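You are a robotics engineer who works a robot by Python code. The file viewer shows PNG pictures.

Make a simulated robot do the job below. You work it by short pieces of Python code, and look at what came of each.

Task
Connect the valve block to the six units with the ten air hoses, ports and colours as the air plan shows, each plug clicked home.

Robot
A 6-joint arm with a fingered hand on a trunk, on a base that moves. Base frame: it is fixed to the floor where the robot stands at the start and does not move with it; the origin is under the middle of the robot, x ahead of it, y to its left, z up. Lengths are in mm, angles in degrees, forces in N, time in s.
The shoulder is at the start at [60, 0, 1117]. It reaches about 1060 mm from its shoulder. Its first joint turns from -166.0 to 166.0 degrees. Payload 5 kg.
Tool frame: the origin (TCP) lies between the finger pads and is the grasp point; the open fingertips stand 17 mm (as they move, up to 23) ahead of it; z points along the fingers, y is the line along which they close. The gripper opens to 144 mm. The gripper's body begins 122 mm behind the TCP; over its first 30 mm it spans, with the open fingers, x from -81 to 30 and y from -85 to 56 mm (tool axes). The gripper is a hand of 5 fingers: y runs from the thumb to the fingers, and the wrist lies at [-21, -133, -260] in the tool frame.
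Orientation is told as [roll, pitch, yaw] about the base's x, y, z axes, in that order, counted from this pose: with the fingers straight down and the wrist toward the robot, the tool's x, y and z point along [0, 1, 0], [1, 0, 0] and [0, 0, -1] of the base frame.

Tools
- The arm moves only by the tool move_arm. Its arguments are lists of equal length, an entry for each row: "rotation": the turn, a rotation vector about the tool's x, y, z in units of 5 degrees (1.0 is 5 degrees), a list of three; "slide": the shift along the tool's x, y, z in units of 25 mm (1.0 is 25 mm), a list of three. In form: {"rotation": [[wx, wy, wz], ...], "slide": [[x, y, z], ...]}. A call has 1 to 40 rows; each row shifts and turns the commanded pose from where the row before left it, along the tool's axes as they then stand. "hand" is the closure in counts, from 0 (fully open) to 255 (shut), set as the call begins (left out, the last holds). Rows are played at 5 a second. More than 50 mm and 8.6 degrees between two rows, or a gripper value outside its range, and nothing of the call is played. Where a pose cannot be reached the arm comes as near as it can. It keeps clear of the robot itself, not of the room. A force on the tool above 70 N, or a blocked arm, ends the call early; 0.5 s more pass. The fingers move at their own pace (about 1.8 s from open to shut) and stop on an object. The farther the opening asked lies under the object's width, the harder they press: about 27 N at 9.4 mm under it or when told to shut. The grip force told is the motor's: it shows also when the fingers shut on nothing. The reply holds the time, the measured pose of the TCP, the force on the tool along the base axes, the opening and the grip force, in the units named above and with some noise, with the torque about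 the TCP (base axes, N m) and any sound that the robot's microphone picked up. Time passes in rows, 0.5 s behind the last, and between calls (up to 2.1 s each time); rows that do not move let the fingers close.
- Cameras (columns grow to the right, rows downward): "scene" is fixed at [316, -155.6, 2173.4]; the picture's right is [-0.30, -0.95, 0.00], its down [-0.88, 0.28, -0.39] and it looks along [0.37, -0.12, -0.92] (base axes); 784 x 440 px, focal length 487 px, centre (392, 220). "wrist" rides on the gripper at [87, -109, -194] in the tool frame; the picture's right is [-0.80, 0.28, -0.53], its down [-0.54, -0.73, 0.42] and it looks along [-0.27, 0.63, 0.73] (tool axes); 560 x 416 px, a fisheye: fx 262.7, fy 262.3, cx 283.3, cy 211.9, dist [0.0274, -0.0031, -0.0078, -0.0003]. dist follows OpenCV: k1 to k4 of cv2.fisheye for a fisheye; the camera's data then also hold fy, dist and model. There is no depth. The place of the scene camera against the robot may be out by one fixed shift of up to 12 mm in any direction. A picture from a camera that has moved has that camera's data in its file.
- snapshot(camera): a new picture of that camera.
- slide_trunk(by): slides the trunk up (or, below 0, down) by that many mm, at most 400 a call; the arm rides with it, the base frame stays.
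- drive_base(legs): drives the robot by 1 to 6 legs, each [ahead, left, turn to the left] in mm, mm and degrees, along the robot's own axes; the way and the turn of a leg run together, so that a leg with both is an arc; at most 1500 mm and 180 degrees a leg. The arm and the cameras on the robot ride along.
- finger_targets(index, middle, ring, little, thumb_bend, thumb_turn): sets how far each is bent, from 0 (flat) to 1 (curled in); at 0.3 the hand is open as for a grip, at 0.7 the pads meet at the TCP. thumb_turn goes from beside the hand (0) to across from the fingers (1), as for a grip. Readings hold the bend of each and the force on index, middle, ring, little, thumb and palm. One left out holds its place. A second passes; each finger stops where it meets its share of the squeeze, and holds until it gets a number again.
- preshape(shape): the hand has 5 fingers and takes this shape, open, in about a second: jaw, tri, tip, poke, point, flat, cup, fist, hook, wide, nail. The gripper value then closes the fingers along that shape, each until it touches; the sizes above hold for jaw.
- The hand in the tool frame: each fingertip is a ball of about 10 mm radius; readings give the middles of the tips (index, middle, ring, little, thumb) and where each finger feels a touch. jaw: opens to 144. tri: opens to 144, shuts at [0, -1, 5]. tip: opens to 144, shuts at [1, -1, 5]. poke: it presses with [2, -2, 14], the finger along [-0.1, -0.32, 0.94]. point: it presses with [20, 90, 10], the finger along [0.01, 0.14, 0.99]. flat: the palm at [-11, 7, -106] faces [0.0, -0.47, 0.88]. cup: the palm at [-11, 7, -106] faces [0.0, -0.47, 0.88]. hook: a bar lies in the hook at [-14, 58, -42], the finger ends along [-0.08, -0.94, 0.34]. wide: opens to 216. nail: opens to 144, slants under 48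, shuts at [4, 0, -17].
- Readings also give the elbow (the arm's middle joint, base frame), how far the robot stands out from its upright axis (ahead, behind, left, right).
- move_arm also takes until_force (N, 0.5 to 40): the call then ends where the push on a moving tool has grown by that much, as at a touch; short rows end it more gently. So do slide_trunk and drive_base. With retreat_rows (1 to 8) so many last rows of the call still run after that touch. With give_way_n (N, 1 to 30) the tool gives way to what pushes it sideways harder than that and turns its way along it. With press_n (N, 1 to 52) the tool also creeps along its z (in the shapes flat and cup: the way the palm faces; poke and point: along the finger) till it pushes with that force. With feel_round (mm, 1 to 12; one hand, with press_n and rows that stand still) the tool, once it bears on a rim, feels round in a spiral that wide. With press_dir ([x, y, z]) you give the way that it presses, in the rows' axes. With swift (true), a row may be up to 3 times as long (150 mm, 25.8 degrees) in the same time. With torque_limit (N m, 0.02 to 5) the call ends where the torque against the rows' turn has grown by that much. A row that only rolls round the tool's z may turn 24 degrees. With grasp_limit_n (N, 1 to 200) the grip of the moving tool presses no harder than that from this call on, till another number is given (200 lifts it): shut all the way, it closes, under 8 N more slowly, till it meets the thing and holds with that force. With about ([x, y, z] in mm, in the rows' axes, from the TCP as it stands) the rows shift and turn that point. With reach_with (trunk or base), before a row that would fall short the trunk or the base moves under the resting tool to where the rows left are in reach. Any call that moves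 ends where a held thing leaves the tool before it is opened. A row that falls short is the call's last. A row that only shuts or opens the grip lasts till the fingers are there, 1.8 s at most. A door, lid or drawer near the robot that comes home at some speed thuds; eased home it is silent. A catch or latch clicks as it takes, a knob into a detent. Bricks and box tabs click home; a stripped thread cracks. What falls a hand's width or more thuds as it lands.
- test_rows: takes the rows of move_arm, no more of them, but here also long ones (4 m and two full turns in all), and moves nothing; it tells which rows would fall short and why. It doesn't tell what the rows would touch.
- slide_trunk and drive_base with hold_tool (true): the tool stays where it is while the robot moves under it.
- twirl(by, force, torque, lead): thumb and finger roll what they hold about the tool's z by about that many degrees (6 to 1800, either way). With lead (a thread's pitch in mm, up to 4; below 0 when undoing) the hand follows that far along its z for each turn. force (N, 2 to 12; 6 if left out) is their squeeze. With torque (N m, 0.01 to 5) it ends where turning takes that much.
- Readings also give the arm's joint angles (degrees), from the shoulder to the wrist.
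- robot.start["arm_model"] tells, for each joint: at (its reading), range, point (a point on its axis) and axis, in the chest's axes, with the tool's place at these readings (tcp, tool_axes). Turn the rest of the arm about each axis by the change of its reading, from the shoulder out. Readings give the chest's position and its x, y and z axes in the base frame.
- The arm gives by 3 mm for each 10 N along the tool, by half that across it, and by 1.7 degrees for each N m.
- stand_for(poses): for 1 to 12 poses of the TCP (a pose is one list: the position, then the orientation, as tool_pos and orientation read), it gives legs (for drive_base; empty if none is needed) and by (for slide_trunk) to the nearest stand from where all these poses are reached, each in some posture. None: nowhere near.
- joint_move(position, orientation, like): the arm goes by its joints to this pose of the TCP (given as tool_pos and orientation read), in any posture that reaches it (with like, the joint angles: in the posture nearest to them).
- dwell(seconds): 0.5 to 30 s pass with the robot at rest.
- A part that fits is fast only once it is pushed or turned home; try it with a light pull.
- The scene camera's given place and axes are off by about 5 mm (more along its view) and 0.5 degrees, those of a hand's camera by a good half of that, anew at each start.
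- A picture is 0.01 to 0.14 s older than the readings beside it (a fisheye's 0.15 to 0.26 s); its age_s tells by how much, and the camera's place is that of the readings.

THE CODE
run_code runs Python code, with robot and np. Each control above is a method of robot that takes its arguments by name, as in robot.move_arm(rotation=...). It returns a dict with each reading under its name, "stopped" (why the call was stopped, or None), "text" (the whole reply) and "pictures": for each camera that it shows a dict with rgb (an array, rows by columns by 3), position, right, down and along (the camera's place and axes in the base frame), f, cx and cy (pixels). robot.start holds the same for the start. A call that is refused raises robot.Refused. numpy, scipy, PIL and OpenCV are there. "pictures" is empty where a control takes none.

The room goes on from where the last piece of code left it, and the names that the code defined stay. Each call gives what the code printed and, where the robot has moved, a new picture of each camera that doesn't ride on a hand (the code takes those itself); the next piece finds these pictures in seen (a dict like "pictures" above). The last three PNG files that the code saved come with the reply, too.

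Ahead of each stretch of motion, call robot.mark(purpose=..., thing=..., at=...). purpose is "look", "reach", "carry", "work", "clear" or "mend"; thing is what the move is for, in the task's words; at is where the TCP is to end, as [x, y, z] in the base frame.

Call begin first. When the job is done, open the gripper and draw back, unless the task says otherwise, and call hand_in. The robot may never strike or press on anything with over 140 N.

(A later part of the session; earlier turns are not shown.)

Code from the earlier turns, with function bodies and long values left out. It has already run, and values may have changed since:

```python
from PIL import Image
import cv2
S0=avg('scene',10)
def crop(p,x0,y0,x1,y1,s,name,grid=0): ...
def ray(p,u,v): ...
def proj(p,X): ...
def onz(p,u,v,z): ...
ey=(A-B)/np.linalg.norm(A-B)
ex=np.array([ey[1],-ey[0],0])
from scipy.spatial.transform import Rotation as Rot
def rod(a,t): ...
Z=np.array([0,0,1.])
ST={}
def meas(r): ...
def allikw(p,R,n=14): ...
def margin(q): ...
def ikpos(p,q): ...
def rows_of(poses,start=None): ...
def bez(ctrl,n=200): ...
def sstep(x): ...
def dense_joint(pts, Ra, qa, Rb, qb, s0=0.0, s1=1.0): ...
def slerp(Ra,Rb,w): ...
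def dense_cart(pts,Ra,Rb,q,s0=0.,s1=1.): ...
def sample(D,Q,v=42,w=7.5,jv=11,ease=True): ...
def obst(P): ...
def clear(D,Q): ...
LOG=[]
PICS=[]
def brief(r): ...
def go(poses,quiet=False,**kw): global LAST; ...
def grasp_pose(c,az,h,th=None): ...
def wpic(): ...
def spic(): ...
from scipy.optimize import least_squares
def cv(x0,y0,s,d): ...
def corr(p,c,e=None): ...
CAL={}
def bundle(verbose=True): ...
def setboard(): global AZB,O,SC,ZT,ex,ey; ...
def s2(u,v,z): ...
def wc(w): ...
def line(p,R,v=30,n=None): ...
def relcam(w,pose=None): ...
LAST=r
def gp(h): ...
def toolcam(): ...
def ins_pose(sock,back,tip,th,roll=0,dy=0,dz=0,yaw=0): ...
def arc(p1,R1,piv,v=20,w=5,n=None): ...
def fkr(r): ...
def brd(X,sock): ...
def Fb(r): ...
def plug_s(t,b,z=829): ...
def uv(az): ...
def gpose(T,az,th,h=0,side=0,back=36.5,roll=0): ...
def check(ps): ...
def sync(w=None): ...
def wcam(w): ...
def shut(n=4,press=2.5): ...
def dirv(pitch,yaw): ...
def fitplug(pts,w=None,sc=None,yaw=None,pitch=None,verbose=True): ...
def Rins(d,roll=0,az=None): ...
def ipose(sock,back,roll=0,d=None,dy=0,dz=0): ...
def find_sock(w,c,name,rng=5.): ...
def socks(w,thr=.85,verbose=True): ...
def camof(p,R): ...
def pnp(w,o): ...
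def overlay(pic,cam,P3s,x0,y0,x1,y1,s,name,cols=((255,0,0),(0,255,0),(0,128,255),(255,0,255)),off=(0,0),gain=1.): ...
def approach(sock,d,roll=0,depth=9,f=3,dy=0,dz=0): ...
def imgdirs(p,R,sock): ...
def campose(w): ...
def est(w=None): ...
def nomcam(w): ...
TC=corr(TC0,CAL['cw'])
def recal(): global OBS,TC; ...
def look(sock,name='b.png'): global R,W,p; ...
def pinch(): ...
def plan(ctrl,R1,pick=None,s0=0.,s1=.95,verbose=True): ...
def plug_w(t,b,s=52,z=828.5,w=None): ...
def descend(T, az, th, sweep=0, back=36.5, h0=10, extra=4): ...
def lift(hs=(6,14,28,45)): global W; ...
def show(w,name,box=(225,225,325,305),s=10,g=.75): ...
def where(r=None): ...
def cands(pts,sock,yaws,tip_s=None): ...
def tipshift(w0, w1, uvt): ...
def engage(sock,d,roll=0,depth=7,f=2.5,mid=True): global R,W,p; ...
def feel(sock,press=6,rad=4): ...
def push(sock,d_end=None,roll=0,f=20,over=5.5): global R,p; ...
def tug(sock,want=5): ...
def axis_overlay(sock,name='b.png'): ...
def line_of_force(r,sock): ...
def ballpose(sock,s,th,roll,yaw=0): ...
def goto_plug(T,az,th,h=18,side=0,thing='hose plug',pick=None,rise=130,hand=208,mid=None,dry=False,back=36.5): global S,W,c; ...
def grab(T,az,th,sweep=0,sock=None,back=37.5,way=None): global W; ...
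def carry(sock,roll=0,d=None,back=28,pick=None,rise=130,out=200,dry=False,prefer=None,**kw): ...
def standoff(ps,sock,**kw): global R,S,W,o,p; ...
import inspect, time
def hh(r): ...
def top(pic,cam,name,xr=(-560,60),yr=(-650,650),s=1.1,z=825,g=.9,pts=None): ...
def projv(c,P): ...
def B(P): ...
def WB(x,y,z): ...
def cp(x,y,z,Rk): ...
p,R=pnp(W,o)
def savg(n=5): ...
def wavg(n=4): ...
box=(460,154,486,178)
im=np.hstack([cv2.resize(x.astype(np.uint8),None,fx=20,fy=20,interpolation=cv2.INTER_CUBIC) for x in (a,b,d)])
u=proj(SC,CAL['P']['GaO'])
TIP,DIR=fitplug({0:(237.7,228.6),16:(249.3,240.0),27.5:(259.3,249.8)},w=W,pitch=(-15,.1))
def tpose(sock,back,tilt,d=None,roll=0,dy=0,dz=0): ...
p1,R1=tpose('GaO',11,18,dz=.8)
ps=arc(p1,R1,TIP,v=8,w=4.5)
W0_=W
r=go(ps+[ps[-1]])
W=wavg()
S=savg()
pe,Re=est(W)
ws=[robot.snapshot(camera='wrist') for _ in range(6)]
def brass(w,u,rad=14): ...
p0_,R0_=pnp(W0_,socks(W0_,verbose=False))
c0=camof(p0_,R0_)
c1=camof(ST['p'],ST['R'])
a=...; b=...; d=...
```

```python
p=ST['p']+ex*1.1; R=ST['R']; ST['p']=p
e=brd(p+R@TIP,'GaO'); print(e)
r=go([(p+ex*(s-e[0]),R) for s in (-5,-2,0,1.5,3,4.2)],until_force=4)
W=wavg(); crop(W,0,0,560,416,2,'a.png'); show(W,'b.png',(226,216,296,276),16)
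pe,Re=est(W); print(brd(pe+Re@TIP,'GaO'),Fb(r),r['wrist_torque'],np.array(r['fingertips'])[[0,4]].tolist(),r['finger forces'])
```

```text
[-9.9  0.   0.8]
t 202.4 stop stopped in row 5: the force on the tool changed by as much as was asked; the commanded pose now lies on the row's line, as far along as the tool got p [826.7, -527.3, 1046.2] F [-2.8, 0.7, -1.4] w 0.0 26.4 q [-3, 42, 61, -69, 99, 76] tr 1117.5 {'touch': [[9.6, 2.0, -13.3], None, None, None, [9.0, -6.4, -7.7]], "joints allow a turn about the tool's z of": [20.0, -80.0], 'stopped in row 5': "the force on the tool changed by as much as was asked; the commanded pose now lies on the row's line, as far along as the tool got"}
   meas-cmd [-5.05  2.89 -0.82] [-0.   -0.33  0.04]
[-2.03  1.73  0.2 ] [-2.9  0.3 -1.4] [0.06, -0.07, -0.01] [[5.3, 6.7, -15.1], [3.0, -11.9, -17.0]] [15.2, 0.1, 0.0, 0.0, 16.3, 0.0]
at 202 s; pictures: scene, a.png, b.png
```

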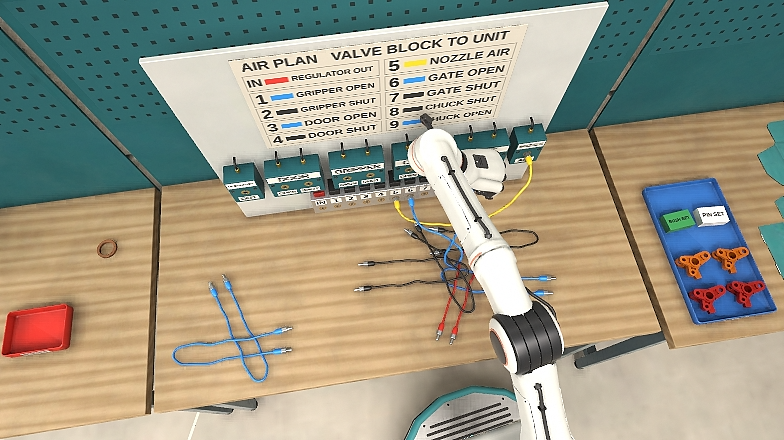

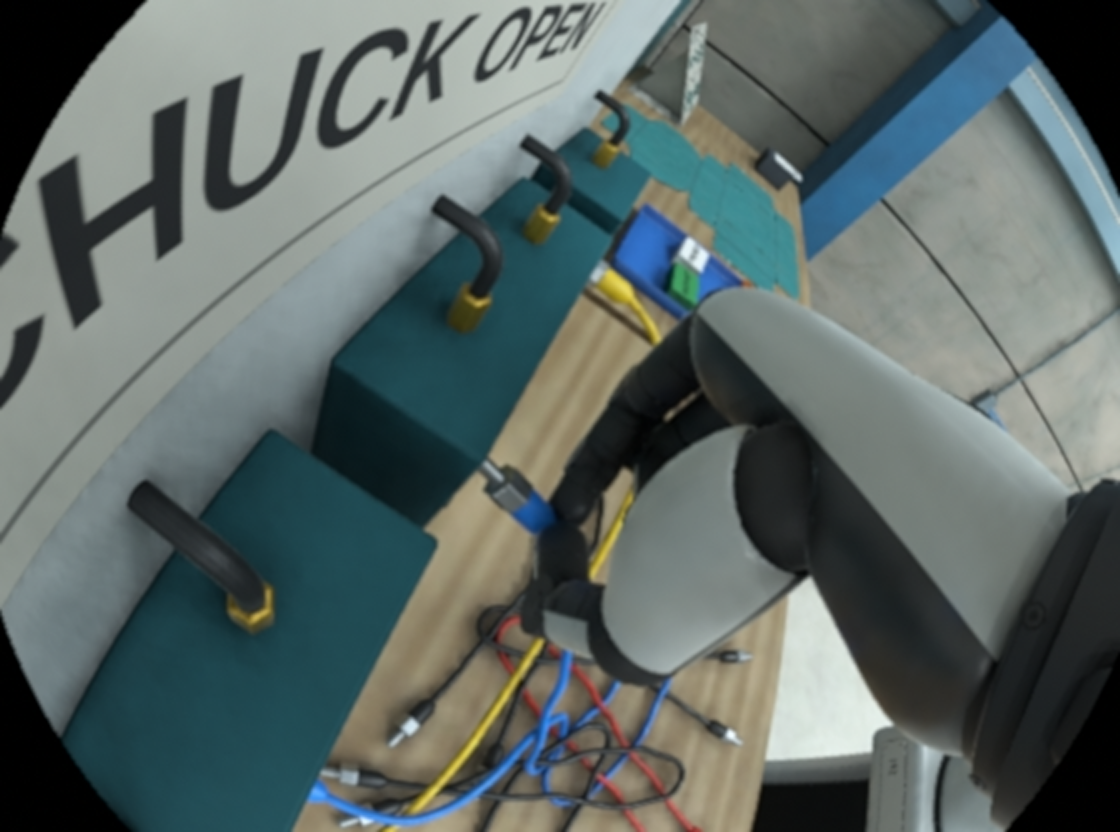

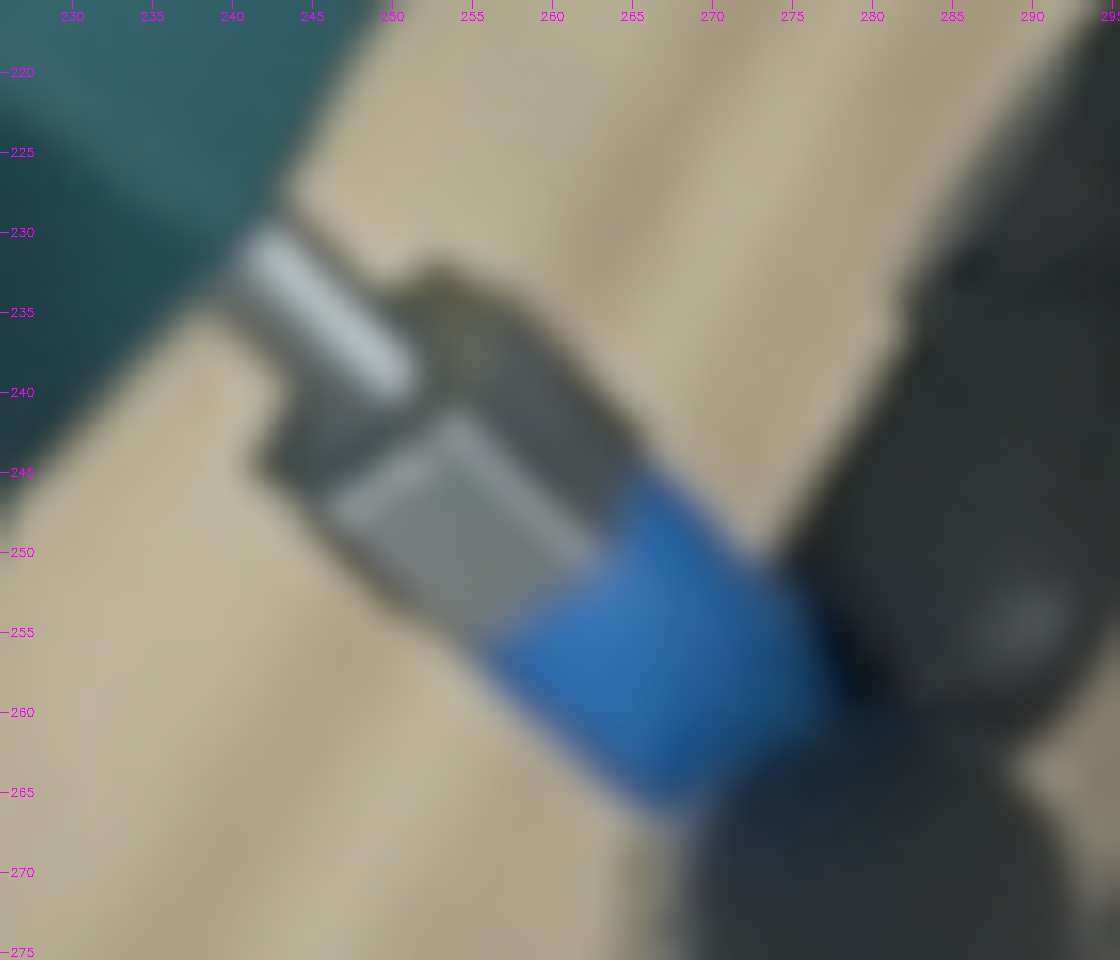

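```python
FIT=[onz(c0,*brass(W0_,a,18),1134.6) for a in ((170,166),(210,122),(79,287))]
def pnpf(w,us):
    p,R=est(w); o=np.array([brass(w,u,18) for u in us])
    def f(x): return p+x[:3],Rot.from_rotvec(np.radians(x[3:])).as_matrix()@R
    def res(x): return np.r_[x[:3]/1.2,x[3:]/.2,(proj(camof(*f(x)),np.array(FIT))-o).ravel()/.4]
    s=least_squares(res,np.zeros(6)); print(s.x.round(2),s.fun[6:].round(1)); return f(s.x)
Wp=PICS[-2]
for w_,us in ((Wp,((223,147),(261,107),(108,292))),(W,((235,154),(271,112),(126,304)))):
    pp,RR=pnpf(w_,us); print(brd(pp+RR@TIP,'GaO'))
print([B(CAL['P'][k]) for k in ('GaO','GaS','CS')],[B(f) for f in FIT])
# earlier insertions: where did the first resistance come?
for i in range(16,66):
    r=LOG[i]; pp,RR=meas(r); print(i,r['clock'],B(pp).round(1),Fb(r),r['grip_width'],r.get('heard'),str(r['stopped'])[:30])
```

```text
[ 0.18 -0.5   1.   -0.   -0.03 -0.18] [ 0.4  0.7  0.1 -0.5 -0.3 -0.2]
[-9.93  0.81  1.36]
[ 0.6  -0.61  0.62  0.02  0.   -0.2 ] [ 0.5  0.5  0.  -0.3 -0.4 -0.3]
[-1.33  1.03  0.81]
[array([  -0.29, -215.87, 1070.  ]), array([  -0.29, -275.98, 1070.  ]), array([  -0.29, -115.38, 1070.  ])] [array([  28.19, -215.93, 1134.6 ]), array([  28.2 , -276.55, 1134.6 ]), array([  28.52, -115.61, 1134.6 ])]
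16 36.8 [ -71.9 -372.  1059.2] [ 0.2  0.6 -0.7] 5.2 None None
17 39.3 [ -47.1 -372.4 1053.4] [ 0.6  0.3 -0.3] 4.5 None None
18 42.3 [ -26.7 -373.8 1057. ] [-0.3 -0.9 -0.6] 4.5 None stopped in row 10: the force o
19 44.4 [ -12.1 -373.1 1060.8] [-8.4  0.1 -2.4] 3.7 snap None
20 45.8 [ -14.5 -374.2 1061.1] [ 7.  -1.8 -1.8] 3.2 None None
21 54.1 [-338.6 -323.8  883.6] [-0.4 -0.4  1. ] 27.7 None None
22 55.9 [-340.5 -344.8  816.9] [0.9 0.7 1. ] 27.8 None None
23 57.5 [-340.3 -344.3  815. ] [0.4 1.3 1.4] 26.7 None stopped in row 4: the force on
24 59.8 [-340.4 -344.7  814.8] [0.4 0.6 2.5] 8.0 None None
25 62.0 [-342.4 -344.1  857.3] [ 0.  -0.2 -0.3] 7.0 None None
26 66.5 [-342.3 -344.2  857.1] [ 0.  -0.2 -0.5] 5.4 None None
27 73.6 [-71.8 -21.4 894.9] [-0.2 -0.1 -0.4] 6.7 None None
28 77.6 [-38.2 -30.4 895.3] [-0.9 -0.8  0.1] 6.8 None None
29 80.6 [-31.6 -26.5 895.9] [-1.2  0.6 -0.3] 7.0 None stopped in row 6: the force on
30 85.7 [-30.  -27.8 895.6] [ 0.7 -0.3  0. ] 6.3 None stopped in row 6: the force on
31 87.9 [-39.9 -28.2 895.6] [ 0.  -0.2  0.1] 6.3 None None
32 92.7 [-27.9 -29.9 895.1] [-1.5  0.8 -0.1] 6.2 None stopped in row 8: the force on
33 94.1 [-27.3 -26.2 896.6] [-2.3 -2.2 -0.2] 6.2 None None
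34 96.3 [-10.9 -23.4 898.2] [-7.5 -2.8 -2.1] 5.7 None None
35 97.5 [-21.2 -22.8 900. ] [0.  0.5 1. ] 14.6 None None
36 98.9 [-23.3 -22.7 898.3] [-0.8 -0.1  0.3] 8.5 None None
37 100.5 [-14.  -21.9 898.2] [-12.1  -0.6   1.4] 9.4 snap None
38 101.2 [-14.9 -21.9 898. ] [ 8.4  0.2 -0.7] 8.1 None None
39 110.0 [-370.7   92.2  832.8] [-0.3 -0.3 -0.2] 27.0 None None
40 111.8 [-362.9   79.5  824. ] [ 0.6 -0.4  2.5] 27.0 None stopped in row 6: the force on
41 112.9 [-361.4   78.5  824.6] [0.7 0.1 0.6] 27.3 None stopped in row 3: the force on
42 113.9 [-355.5   64.9  818.7] [-0.6  0.6  1. ] 27.3 None None
43 115.6 [-353.9   63.1  815.5] [-0.6  1.1  2. ] 26.5 None stopped in row 5: the force on
44 117.6 [-353.5   63.3  815.7] [-0.9  1.   3.6] 6.6 None None
45 119.0 [-357.2   63.8  860.8] [ 0.  -0.2 -1.1] 6.3 None None
46 126.1 [-70.6 -69.1 902.6] [-0.7  1.   1.4] 4.3 None None
47 127.2 [-45.  -70.2 899.4] [-8.5 -3.4  0.5] 3.3 None None
48 128.6 [-43.6 -68.4 899.6] [-7.6 -1.5  2.1] 2.9 None stopped in row 3: the force on
49 130.7 [-49.9 -61.5 898.4] [0.1 0.1 0.3] 2.9 None None
50 133.5 [-32.1 -61.9 900.2] [ 0.5 -0.   1.5] 3.2 None stopped in row 9: the force on
51 152.9 [-28.9 -61.7 901.4] [-4.   0.2  0.1] 3.5 None None
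52 154.9 [-16.1 -64.2 905. ] [-22.2  -1.    3.7] 4.5 None None
53 156.9 [-18.1 -63.9 903.8] [-0.9 -1.4  1.5] 4.6 None None
54 158.0 [-29.8 -61.8 898.6] [-0.6 -1.   0.8] 13.3 None None
55 159.9 [-30.1 -61.8 898.7] [-0.9 -0.2  0.1] 8.3 None None
56 161.8 [-26.9 -60.2 895.1] [-6.2  0.4 -1.1] 7.6 None stopped in row 7: the force on
57 162.5 [-26.9 -58.3 895.2] [-2.9 -4.9  0.6] 7.3 None None
58 164.5 [-24.6 -57.8 895.1] [-9.9 -2.1  0.2] 6.6 None stopped in row 7: the force on
59 166.9 [-24.9 -56.5 899.5] [ 0.8 -0.3  0.1] 12.3 None None
60 167.8 [-25.5 -55.6 897.9] [-1.   0.  -0.3] 11.2 None None
61 169.8 [-19.1 -55.4 895.8] [-18.7   1.3   1.1] 11.9 None None
62 171.3 [-14.7 -54.3 897.6] [-20.2  -1.   -0.5] 12.0 snap None
63 171.9 [-14.8 -54.7 896.6] [-2.4 -0.6 -0.6] 11.2 None None
64 172.5 [-16.2 -53.7 898.5] [ 3.9 -2.6 -0.3] 10.6 None None
65 181.1 [-414.   124.3  833.5] [ 0.9  0.1 -0.6] 27.7 None None
at 202 s; pictures: none, as the robot has not moved
```

```python
p,R=pp,RR; p,R=pnpf(W,((235,154),(271,112),(126,304))); ST['p'],ST['R']=p,R
dn=(R.T@ex).round(4).tolist()
r=go([(p+(-ey*2.6-Z*2.4)*min(1,k/8),R) for k in range(1,11)],press_n=3,press_dir=dn)
W=wavg(); crop(W,0,0,560,416,2,'a.png'); show(W,'b.png',(226,216,296,276),16)
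def fitpx(w): c=wcam(w); return [proj(c,f) for f in FIT]
p,R=pnpf(W,fitpx(W)); print(brd(p+R@TIP,'GaO'),Fb(r),r['wrist_torque'],np.array(r['fingertips'])[[0,4]].tolist(),r['finger forces'])
```

```text
[ 0.6  -0.61  0.62  0.02  0.   -0.2 ] [ 0.5  0.5  0.  -0.3 -0.4 -0.3]
t 204.7 stop None p [824.9, -531.3, 1044.7] F [-2.0, 0.5, -1.1] w 0.0 27.3 q [-2, 42, 61, -68, 99, 76] tr 1117.5 {'mean force': [-2.18, 0.3, -0.83], 'touch': [[9.7, 2.5, -13.3], None, None, None, [10.7, -5.8, -8.7]], "joints allow a turn about the tool's z of": [20.0, -80.0]}
   meas-cmd [-1.26 -0.5   0.31] [-0.03  0.05  0.26]
[ 1.06  0.24  0.51  0.01  0.02 -0.21] [ 0.6  0.3 -0.1 -0.  -0.5 -0.2]
[-0.97 -1.07 -0.59] [-2.2 -0.  -0.8] [0.02, -0.01, -0.02] [[5.7, 7.2, -15.5], [2.6, -12.3, -16.5]] [14.1, 0.0, 0.0, 0.0, 15.4, 0.0]
at 205 s; pictures: scene, a.png, b.png
```

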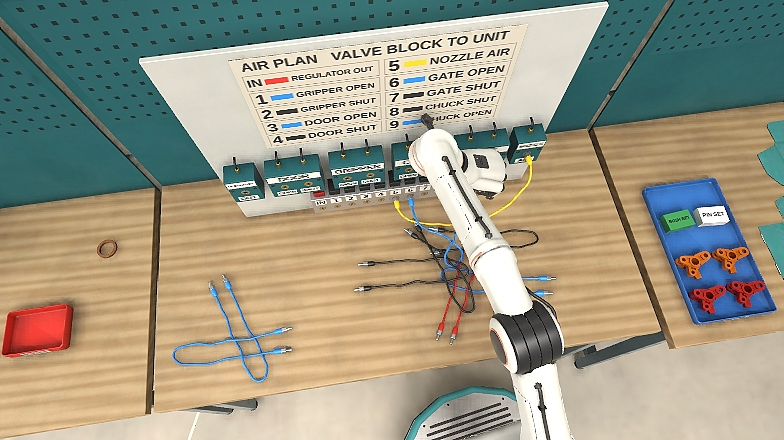

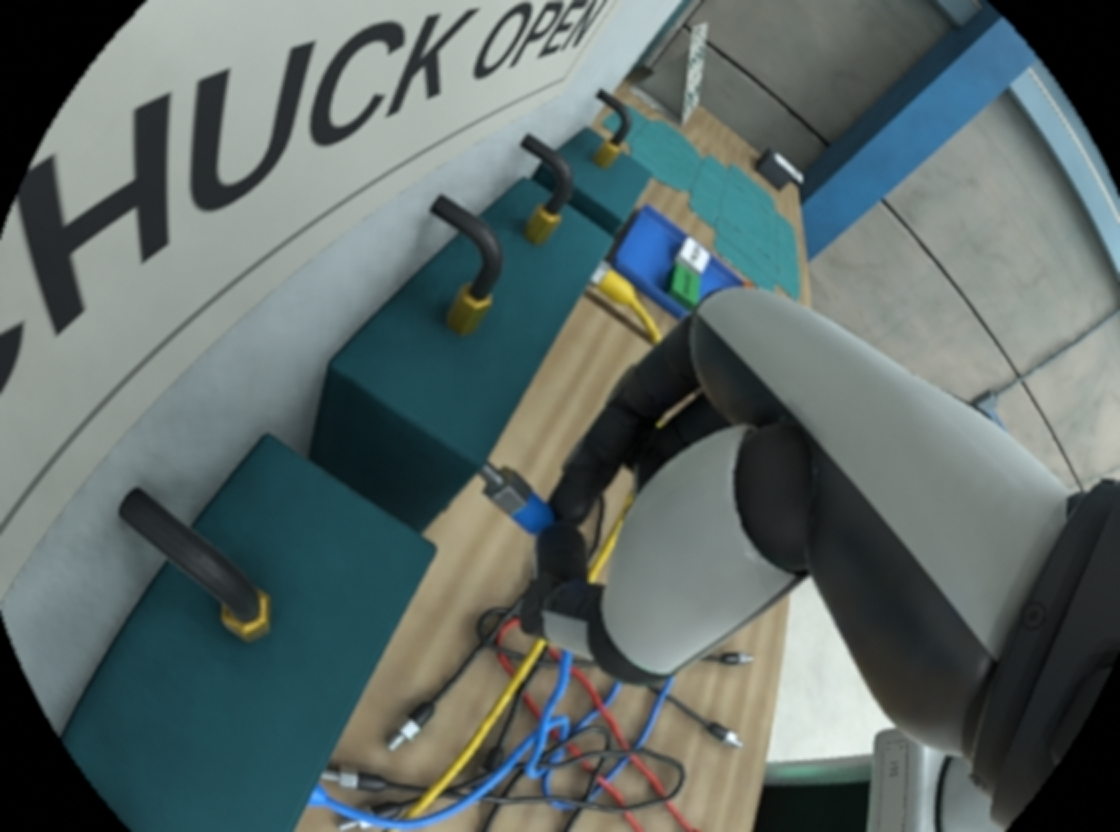

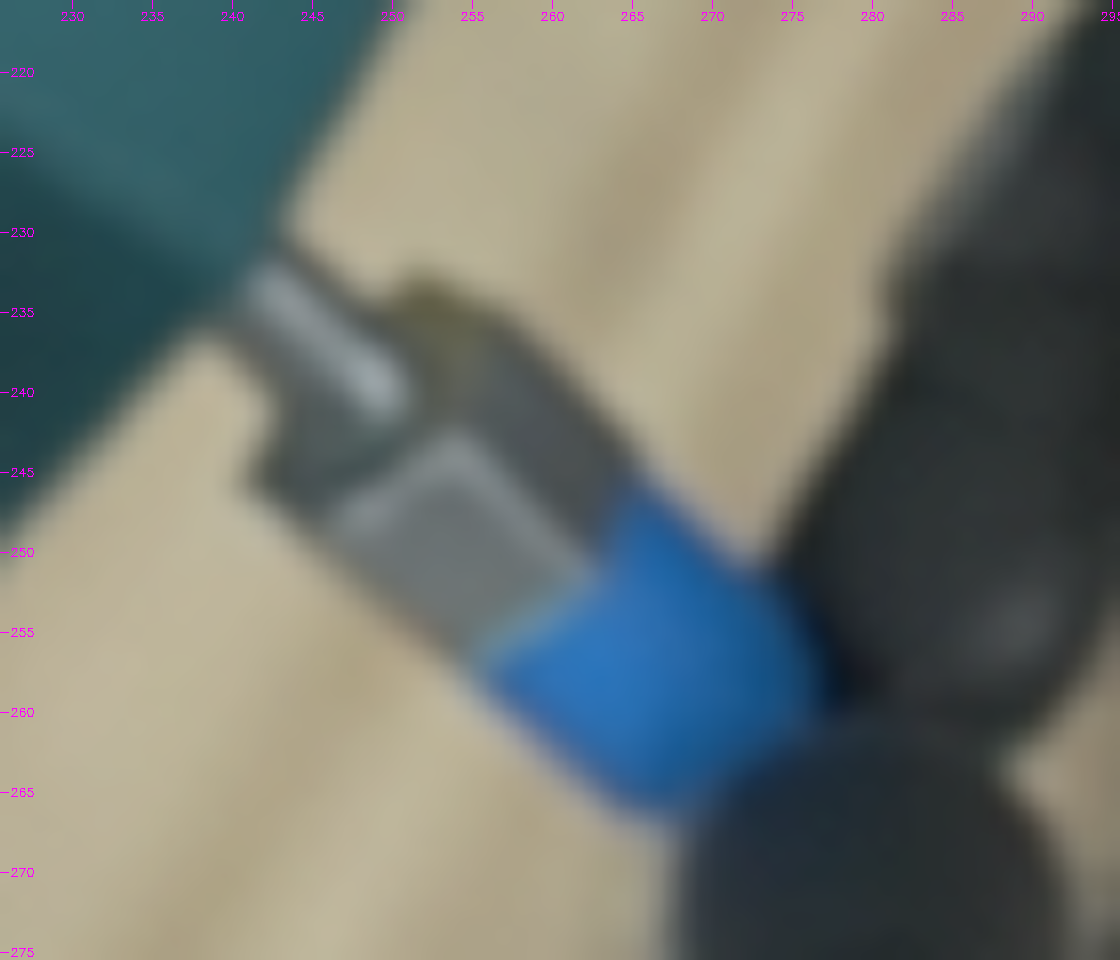

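```python
ST['p'],ST['R']=p,R; pA=p.copy()
r=go([(p+(-ey*1.4-Z*3.6)*min(1,k/7),R) for k in range(1,10)],press_n=3,press_dir=dn)
W=wavg(); crop(W,0,0,560,416,2,'a.png'); show(W,'b.png',(226,216,296,276),16)
p,R=pnpf(W,fitpx(W)); print(brd(p+R@TIP,'GaO'),Fb(r),r['wrist_torque'],np.array(r['fingertips'])[[0,4]].tolist(),r['finger forces'])
```

```text
t 207.0 stop None p [828.8, -531.7, 1040.7] F [-4.2, 0.1, -1.3] w 0.0 26.6 q [-2, 43, 60, -68, 99, 76] tr 1117.4 {'mean force': [-1.56, 0.54, -0.14], 'touch': [[10.1, 1.0, -11.4], None, None, None, [9.9, -6.2, -9.2]], "joints allow a turn about the tool's z of": [20.0, -80.0]}
   meas-cmd [ 2.43  0.09 -1.11] [-0.03  0.02  0.11]
[ 1.34 -0.56  0.52  0.    0.04 -0.26] [ 0.6  0.8 -0.  -0.5 -0.5 -0.4]
[ 2.59 -3.18 -4.45] [-1.6  0.3 -0.1] [0.08, 0.24, -0.07] [[5.7, 7.2, -15.5], [2.6, -12.3, -16.5]] [15.2, 0.0, 0.0, 0.0, 13.7, 0.1]
at 208 s; pictures: scene, a.png, b.png
```

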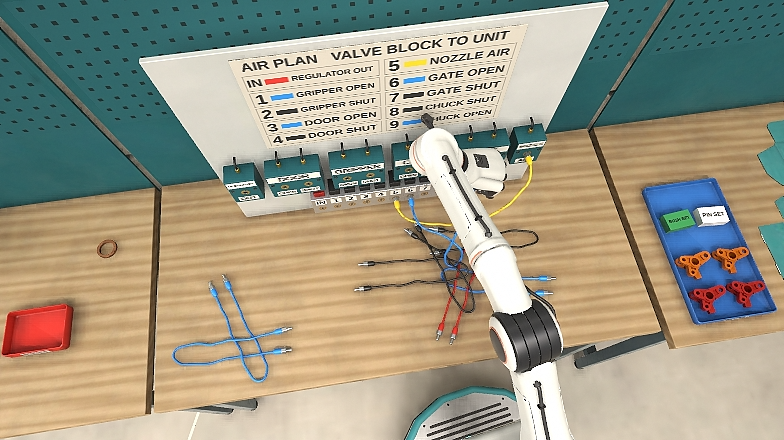

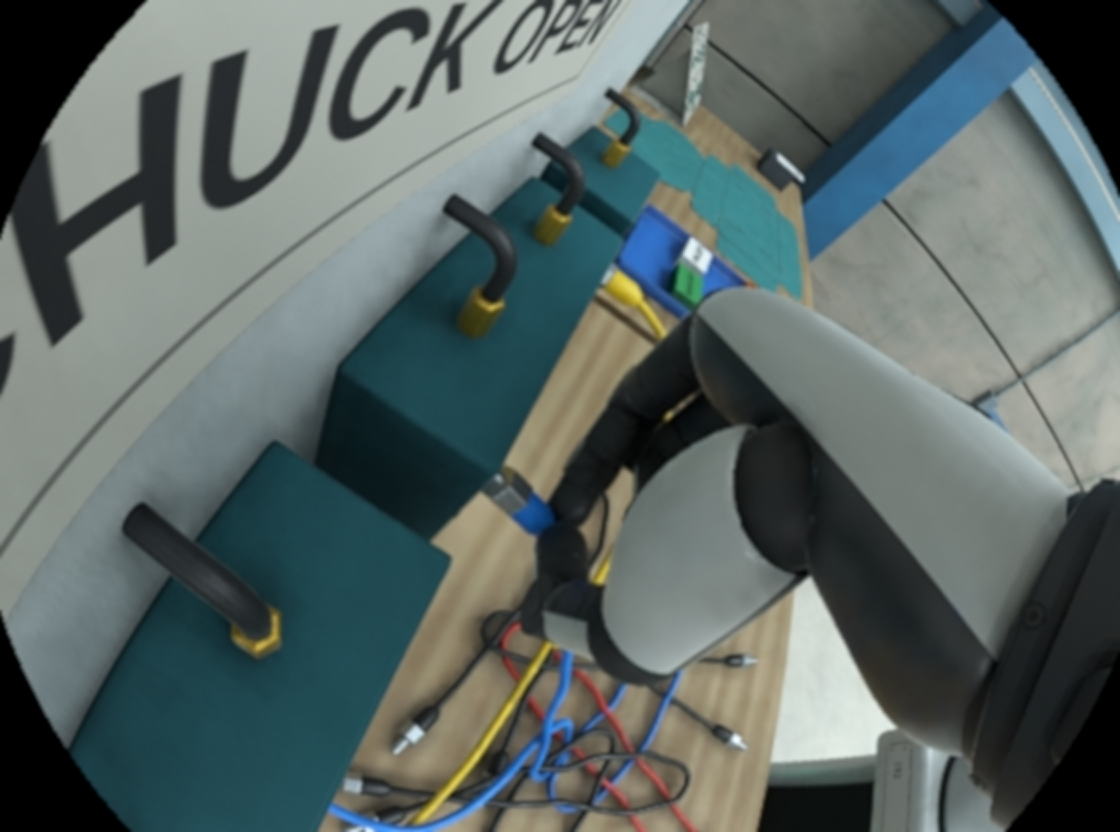

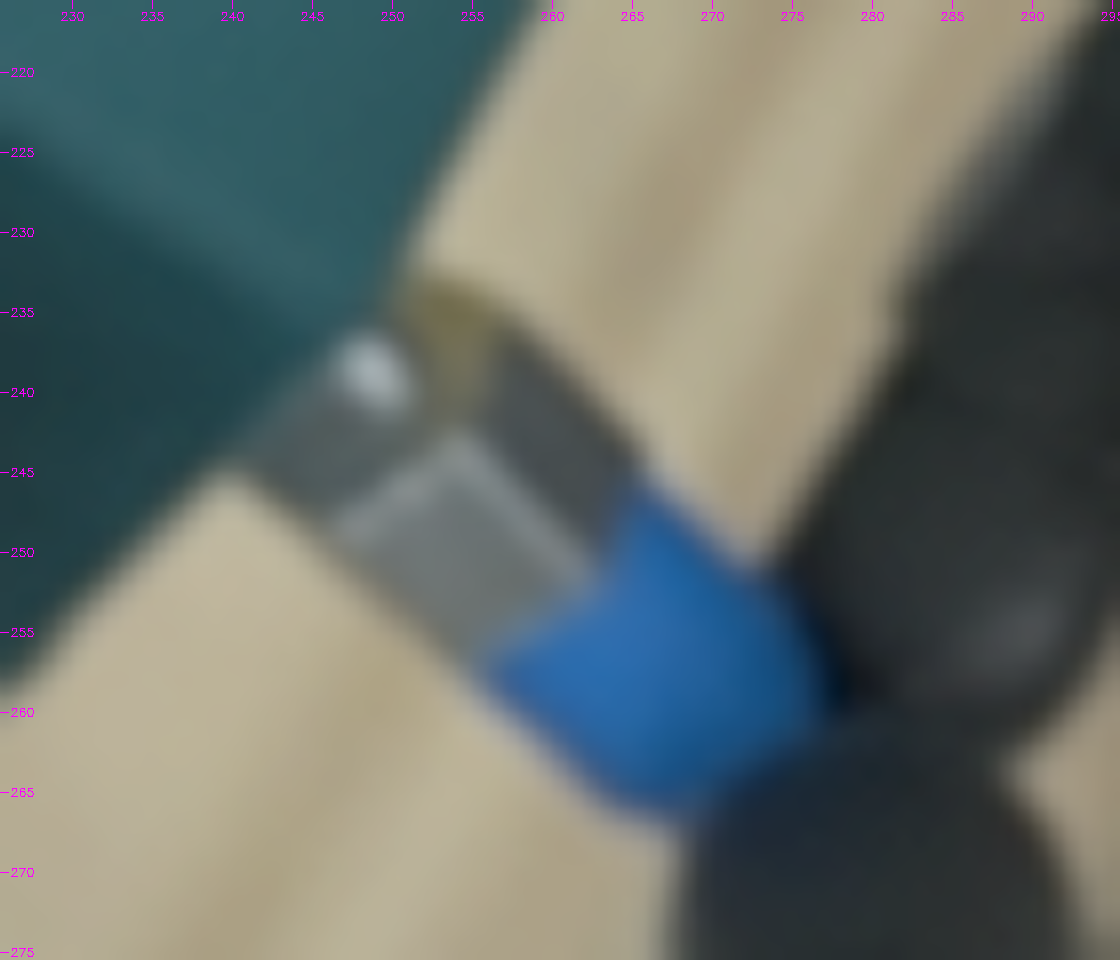

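```python
ST['p'],ST['R']=p,R
C=np.array([10,-2.4,-10.4]); e=brd(p+R@C,'GaO'); print('pinch',e)
r=go([(p+(-ey*e[1]-Z*e[2])*min(1,k/11)-ex*2.0*min(1,k/11),R) for k in range(1,13)],press_n=5,press_dir=dn)
W=wavg(); crop(W,0,0,560,416,2,'a.png'); show(W,'b.png',(226,216,296,276),16)
p,R=pnpf(W,fitpx(W)); print(brd(p+R@C,'GaO'),B(p+R@TC['position']),Fb(r),r['wrist_torque'],np.array(r['fingertips'])[[0,4]].tolist(),r['finger forces'])
```

```text
pinch [-39.62  -3.94 -17.53]
t 210.7 stop None p [827.3, -527.7, 1057.5] F [-4.5, 0.1, -5.0] w 0.0 27.7 q [-2, 42, 58, -69, 102, 73] tr 1117.4 {'touch': [[10.0, 1.8, -7.9], None, None, None, [10.3, -5.9, -5.6]], "joints allow a turn about the tool's z of": [20.0, -80.0]}
   meas-cmd [-1.1   1.05 -1.59] [0.14 0.4  0.2 ]
[ 1.   -0.58  0.05  0.05  0.03 -0.27] [ 0.9  0.6 -0.3 -0.1 -0.6 -0.4]
[-42.16   0.02  -2.04] [  18.91 -103.97 1253.62] [-4.5 -0.6 -5. ] [0.04, 0.09, -0.06] [[5.0, 7.4, -15.4], [1.5, -12.0, -16.3]] [15.7, 0.1, 0.1, 0.0, 14.8, 0.0]
at 211 s; pictures: scene, a.png, b.png
```

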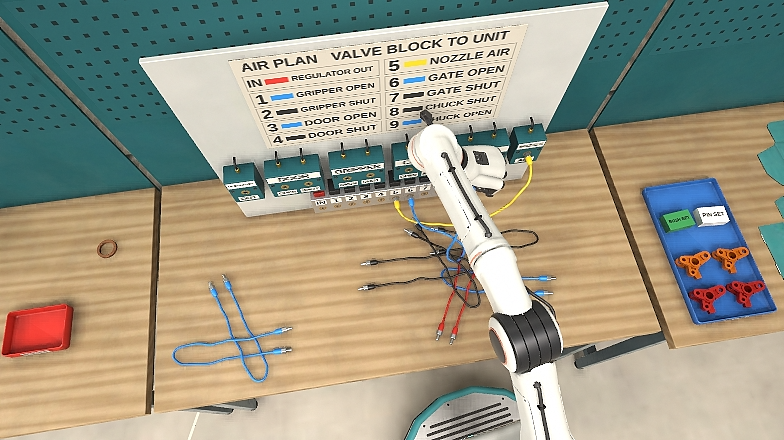

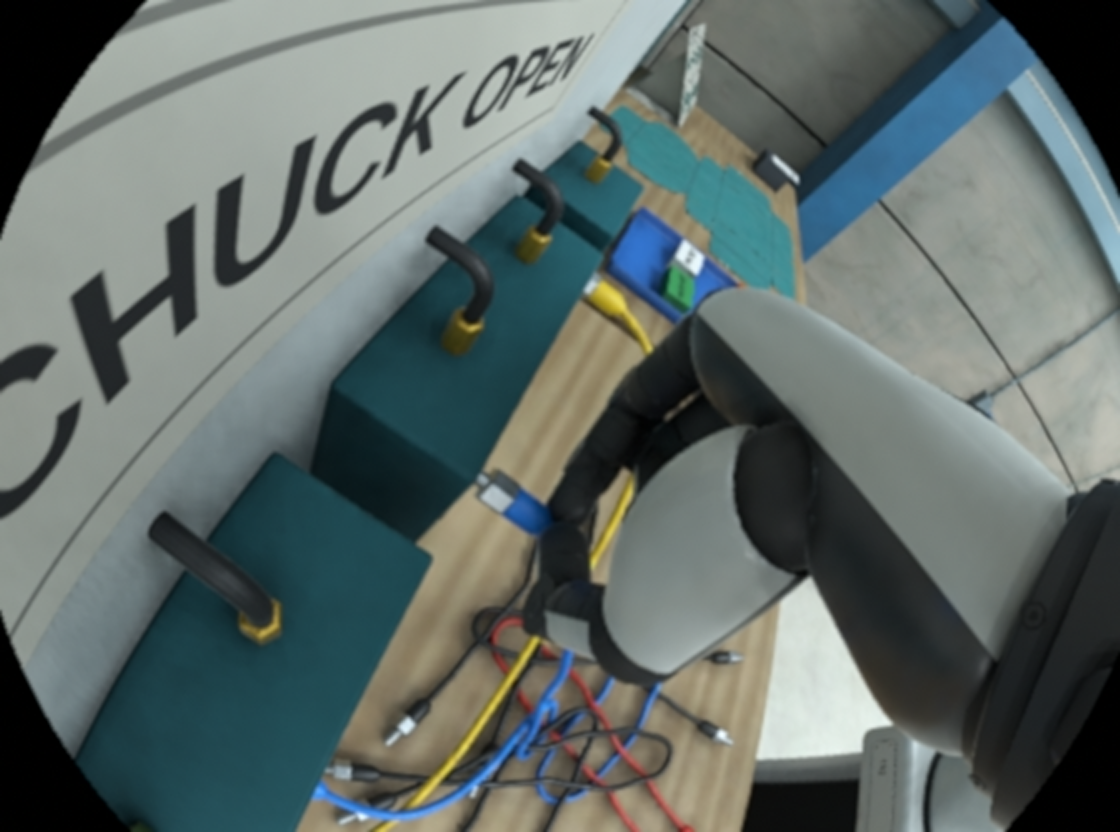

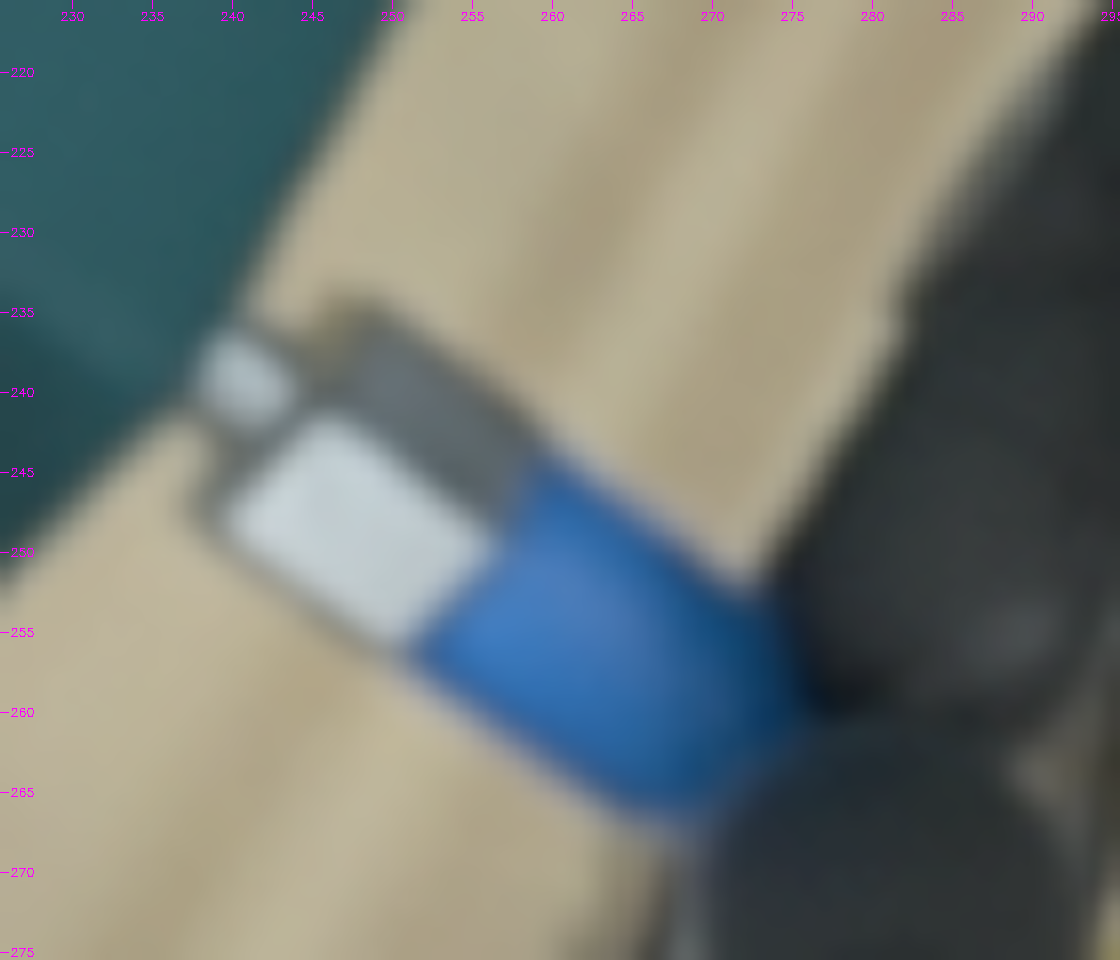

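```python
def onaxis(sock,px,p,R):
    c=camof(p,R); d=ray(c,*px); o=c['position']; P=CAL['P'][sock]
    A=np.array([d,-ex]).T; t=np.linalg.lstsq(A,P-o,rcond=None)[0]; X=o+t[0]*d; return brd(X,sock)
for px in ((243.3,241.8),(255.5,250.3),(268,259)): print(onaxis('GaO',px,p,R))
ST['p'],ST['R']=p,R
r=go([(p+ex*s+Z*min(2.2,s*.8),R) for s in np.arange(2,17.1,2.5)],until_force=16)
W=wavg(); crop(W,0,0,560,416,2,'a.png'); show(W,'b.png',(226,216,296,276),16)
p,R=pnpf(W,fitpx(W)); print(brd(p+R@C,'GaO'),B(p+R@TC['position']),Fb(r),r['wrist_torque'],np.array(r['fingertips'])[[0,4]].tolist(),r['finger forces'],r.get('heard'))
```

```text
[-11.51   1.17  -0.7 ]
[-23.96   1.62  -0.97]
[-37.     2.16  -1.28]
t 212.7 stop stopped in row 7: the force on the tool changed by as much as was asked; the commanded pose now lies on the row's line, as far along as the tool got p [836.8, -529.8, 1060.4] F [0.5, -0.5, -0.9] w 0.0 27.6 q [-2, 44, 55, -70, 104, 72] tr 1117.3 {'touch': [[9.2, 1.9, -9.5], None, None, None, [9.6, -6.8, -5.6]], "joints allow a turn about the tool's z of": [20.0, -80.0], 'stopped in row 7': "the force on the tool changed by as much as was asked; the commanded pose now lies on the row's line, as far along as the tool got"}
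   meas-cmd [-7.79  1.34  1.08] [ 0.03 -0.27  0.21]
[ 0.89 -1.36 -0.86  0.02  0.07 -0.46] [ 1.   1.4 -0.  -0.5 -0.8 -0.9]
[-32.09  -1.07   0.59] [  29.1  -105.69 1256.59] [ 0.6 -0.4 -0.9] [0.04, 0.07, -0.07] [[5.0, 7.4, -15.4], [0.8, -11.7, -16.7]] [13.7, 0.1, 0.1, 0.1, 13.1, 0.0] None
at 213 s; pictures: scene, a.png, b.png
```

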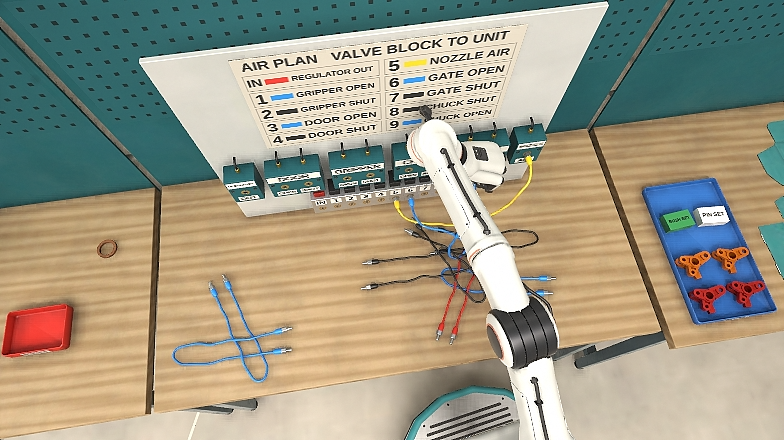

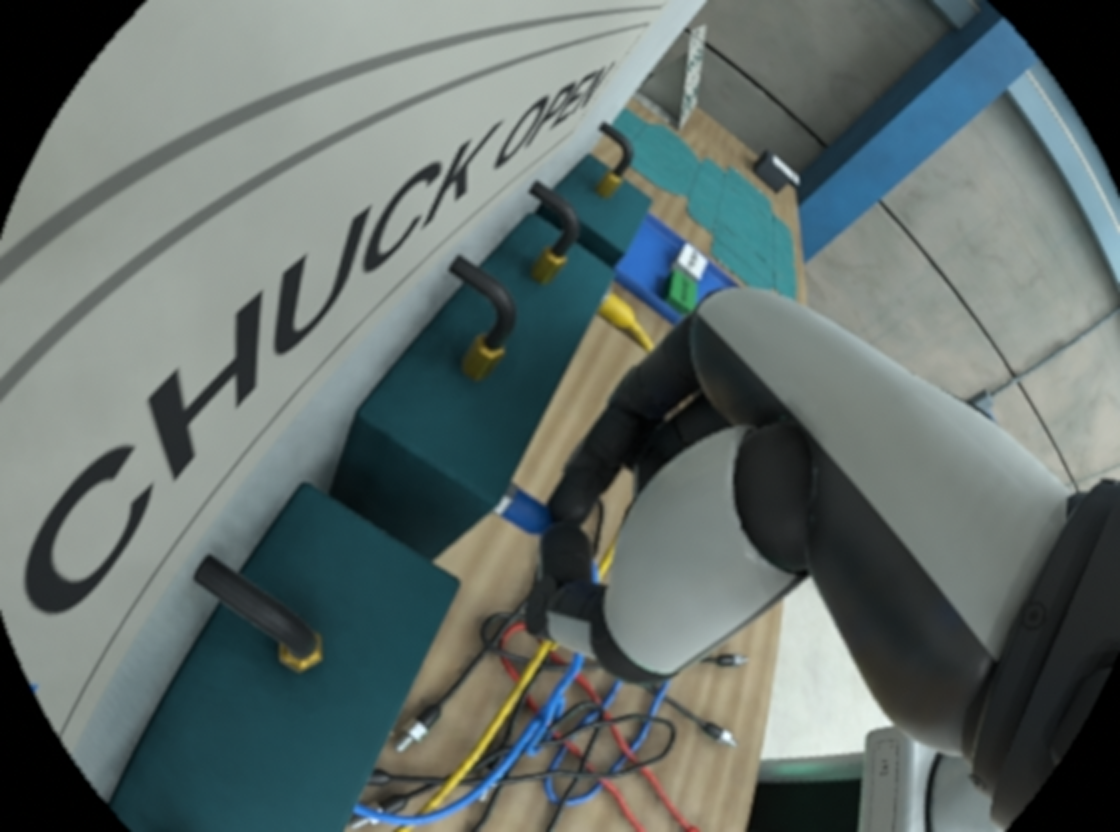

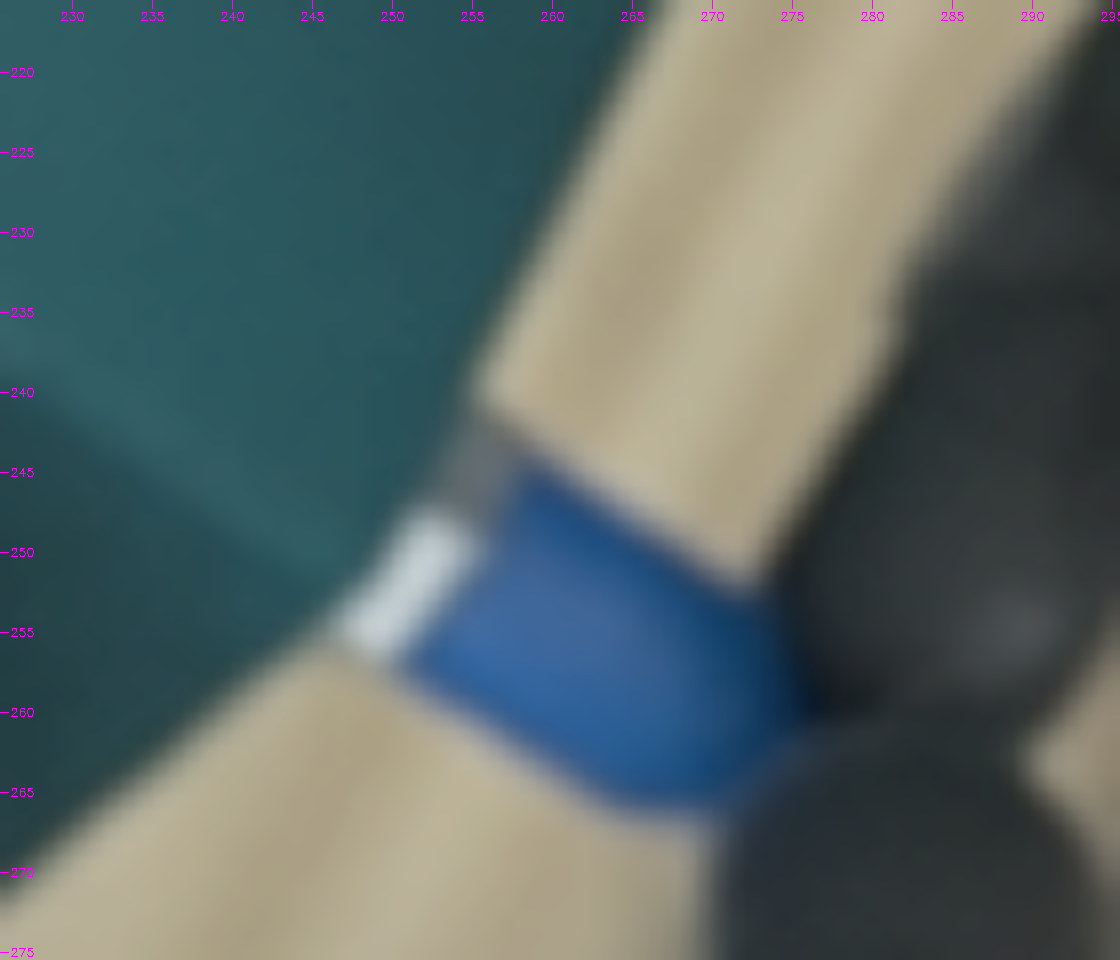

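```python
print(onaxis('GaO',(254.8,250.3),p,R))
ST['p'],ST['R']=p,R; X0=p+R@C
ps=[]
for s in np.arange(2.5,12.6,2.5):
    Rk=rod(-ey,np.radians(min(2.5,s*.5)))@R; ps.append((X0+ex*s-Rk@C,Rk))
r=go(ps,until_force=25)
W=wavg(); crop(W,0,0,560,416,2,'a.png'); show(W,'b.png',(226,216,296,276),16)
p,R=pnpf(W,fitpx(W)); print(brd(p+R@C,'GaO'),B(p+R@TC['position']),Fb(r),r['wrist_torque'],np.array(r['fingertips'])[[0,4]].tolist(),r['finger forces'],r.get('heard'))
```

```text
[-13.72  -0.18   0.11]
t 214.4 stop stopped in row 5: the force on the tool changed by as much as was asked; the commanded pose now lies on the row's line, as far along as the tool got p [839.0, -528.9, 1059.8] F [-8.3, -0.6, 1.8] w 0.0 26.9 q [-2, 43, 58, -69, 100, 76] tr 1118.0 {'touch': [[8.4, 2.1, -8.2], None, None, None, [7.9, -6.9, -5.5]], "joints allow a turn about the tool's z of": [20.0, -80.0], 'heard': 'snap', 'stopped in row 5': "the force on the tool changed by as much as was asked; the commanded pose now lies on the row's line, as far along as the tool got"}
   meas-cmd [-11.44   4.15   0.48] [-0.11  0.23  0.59]
[ 1.18 -0.83 -0.23  0.02  0.05 -0.37] [ 0.8  1.   0.1 -0.3 -0.7 -0.6]
[-30.43  -0.41   1.05] [  23.2  -104.51 1259.08] [-8.1 -1.8  1.8] [0.02, -0.02, -0.11] [[5.0, 7.4, -15.4], [0.8, -11.7, -16.7]] [21.1, 0.0, 0.0, 0.0, 16.1, 0.0] snap
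at 214 s; pictures: scene, a.png, b.png
```

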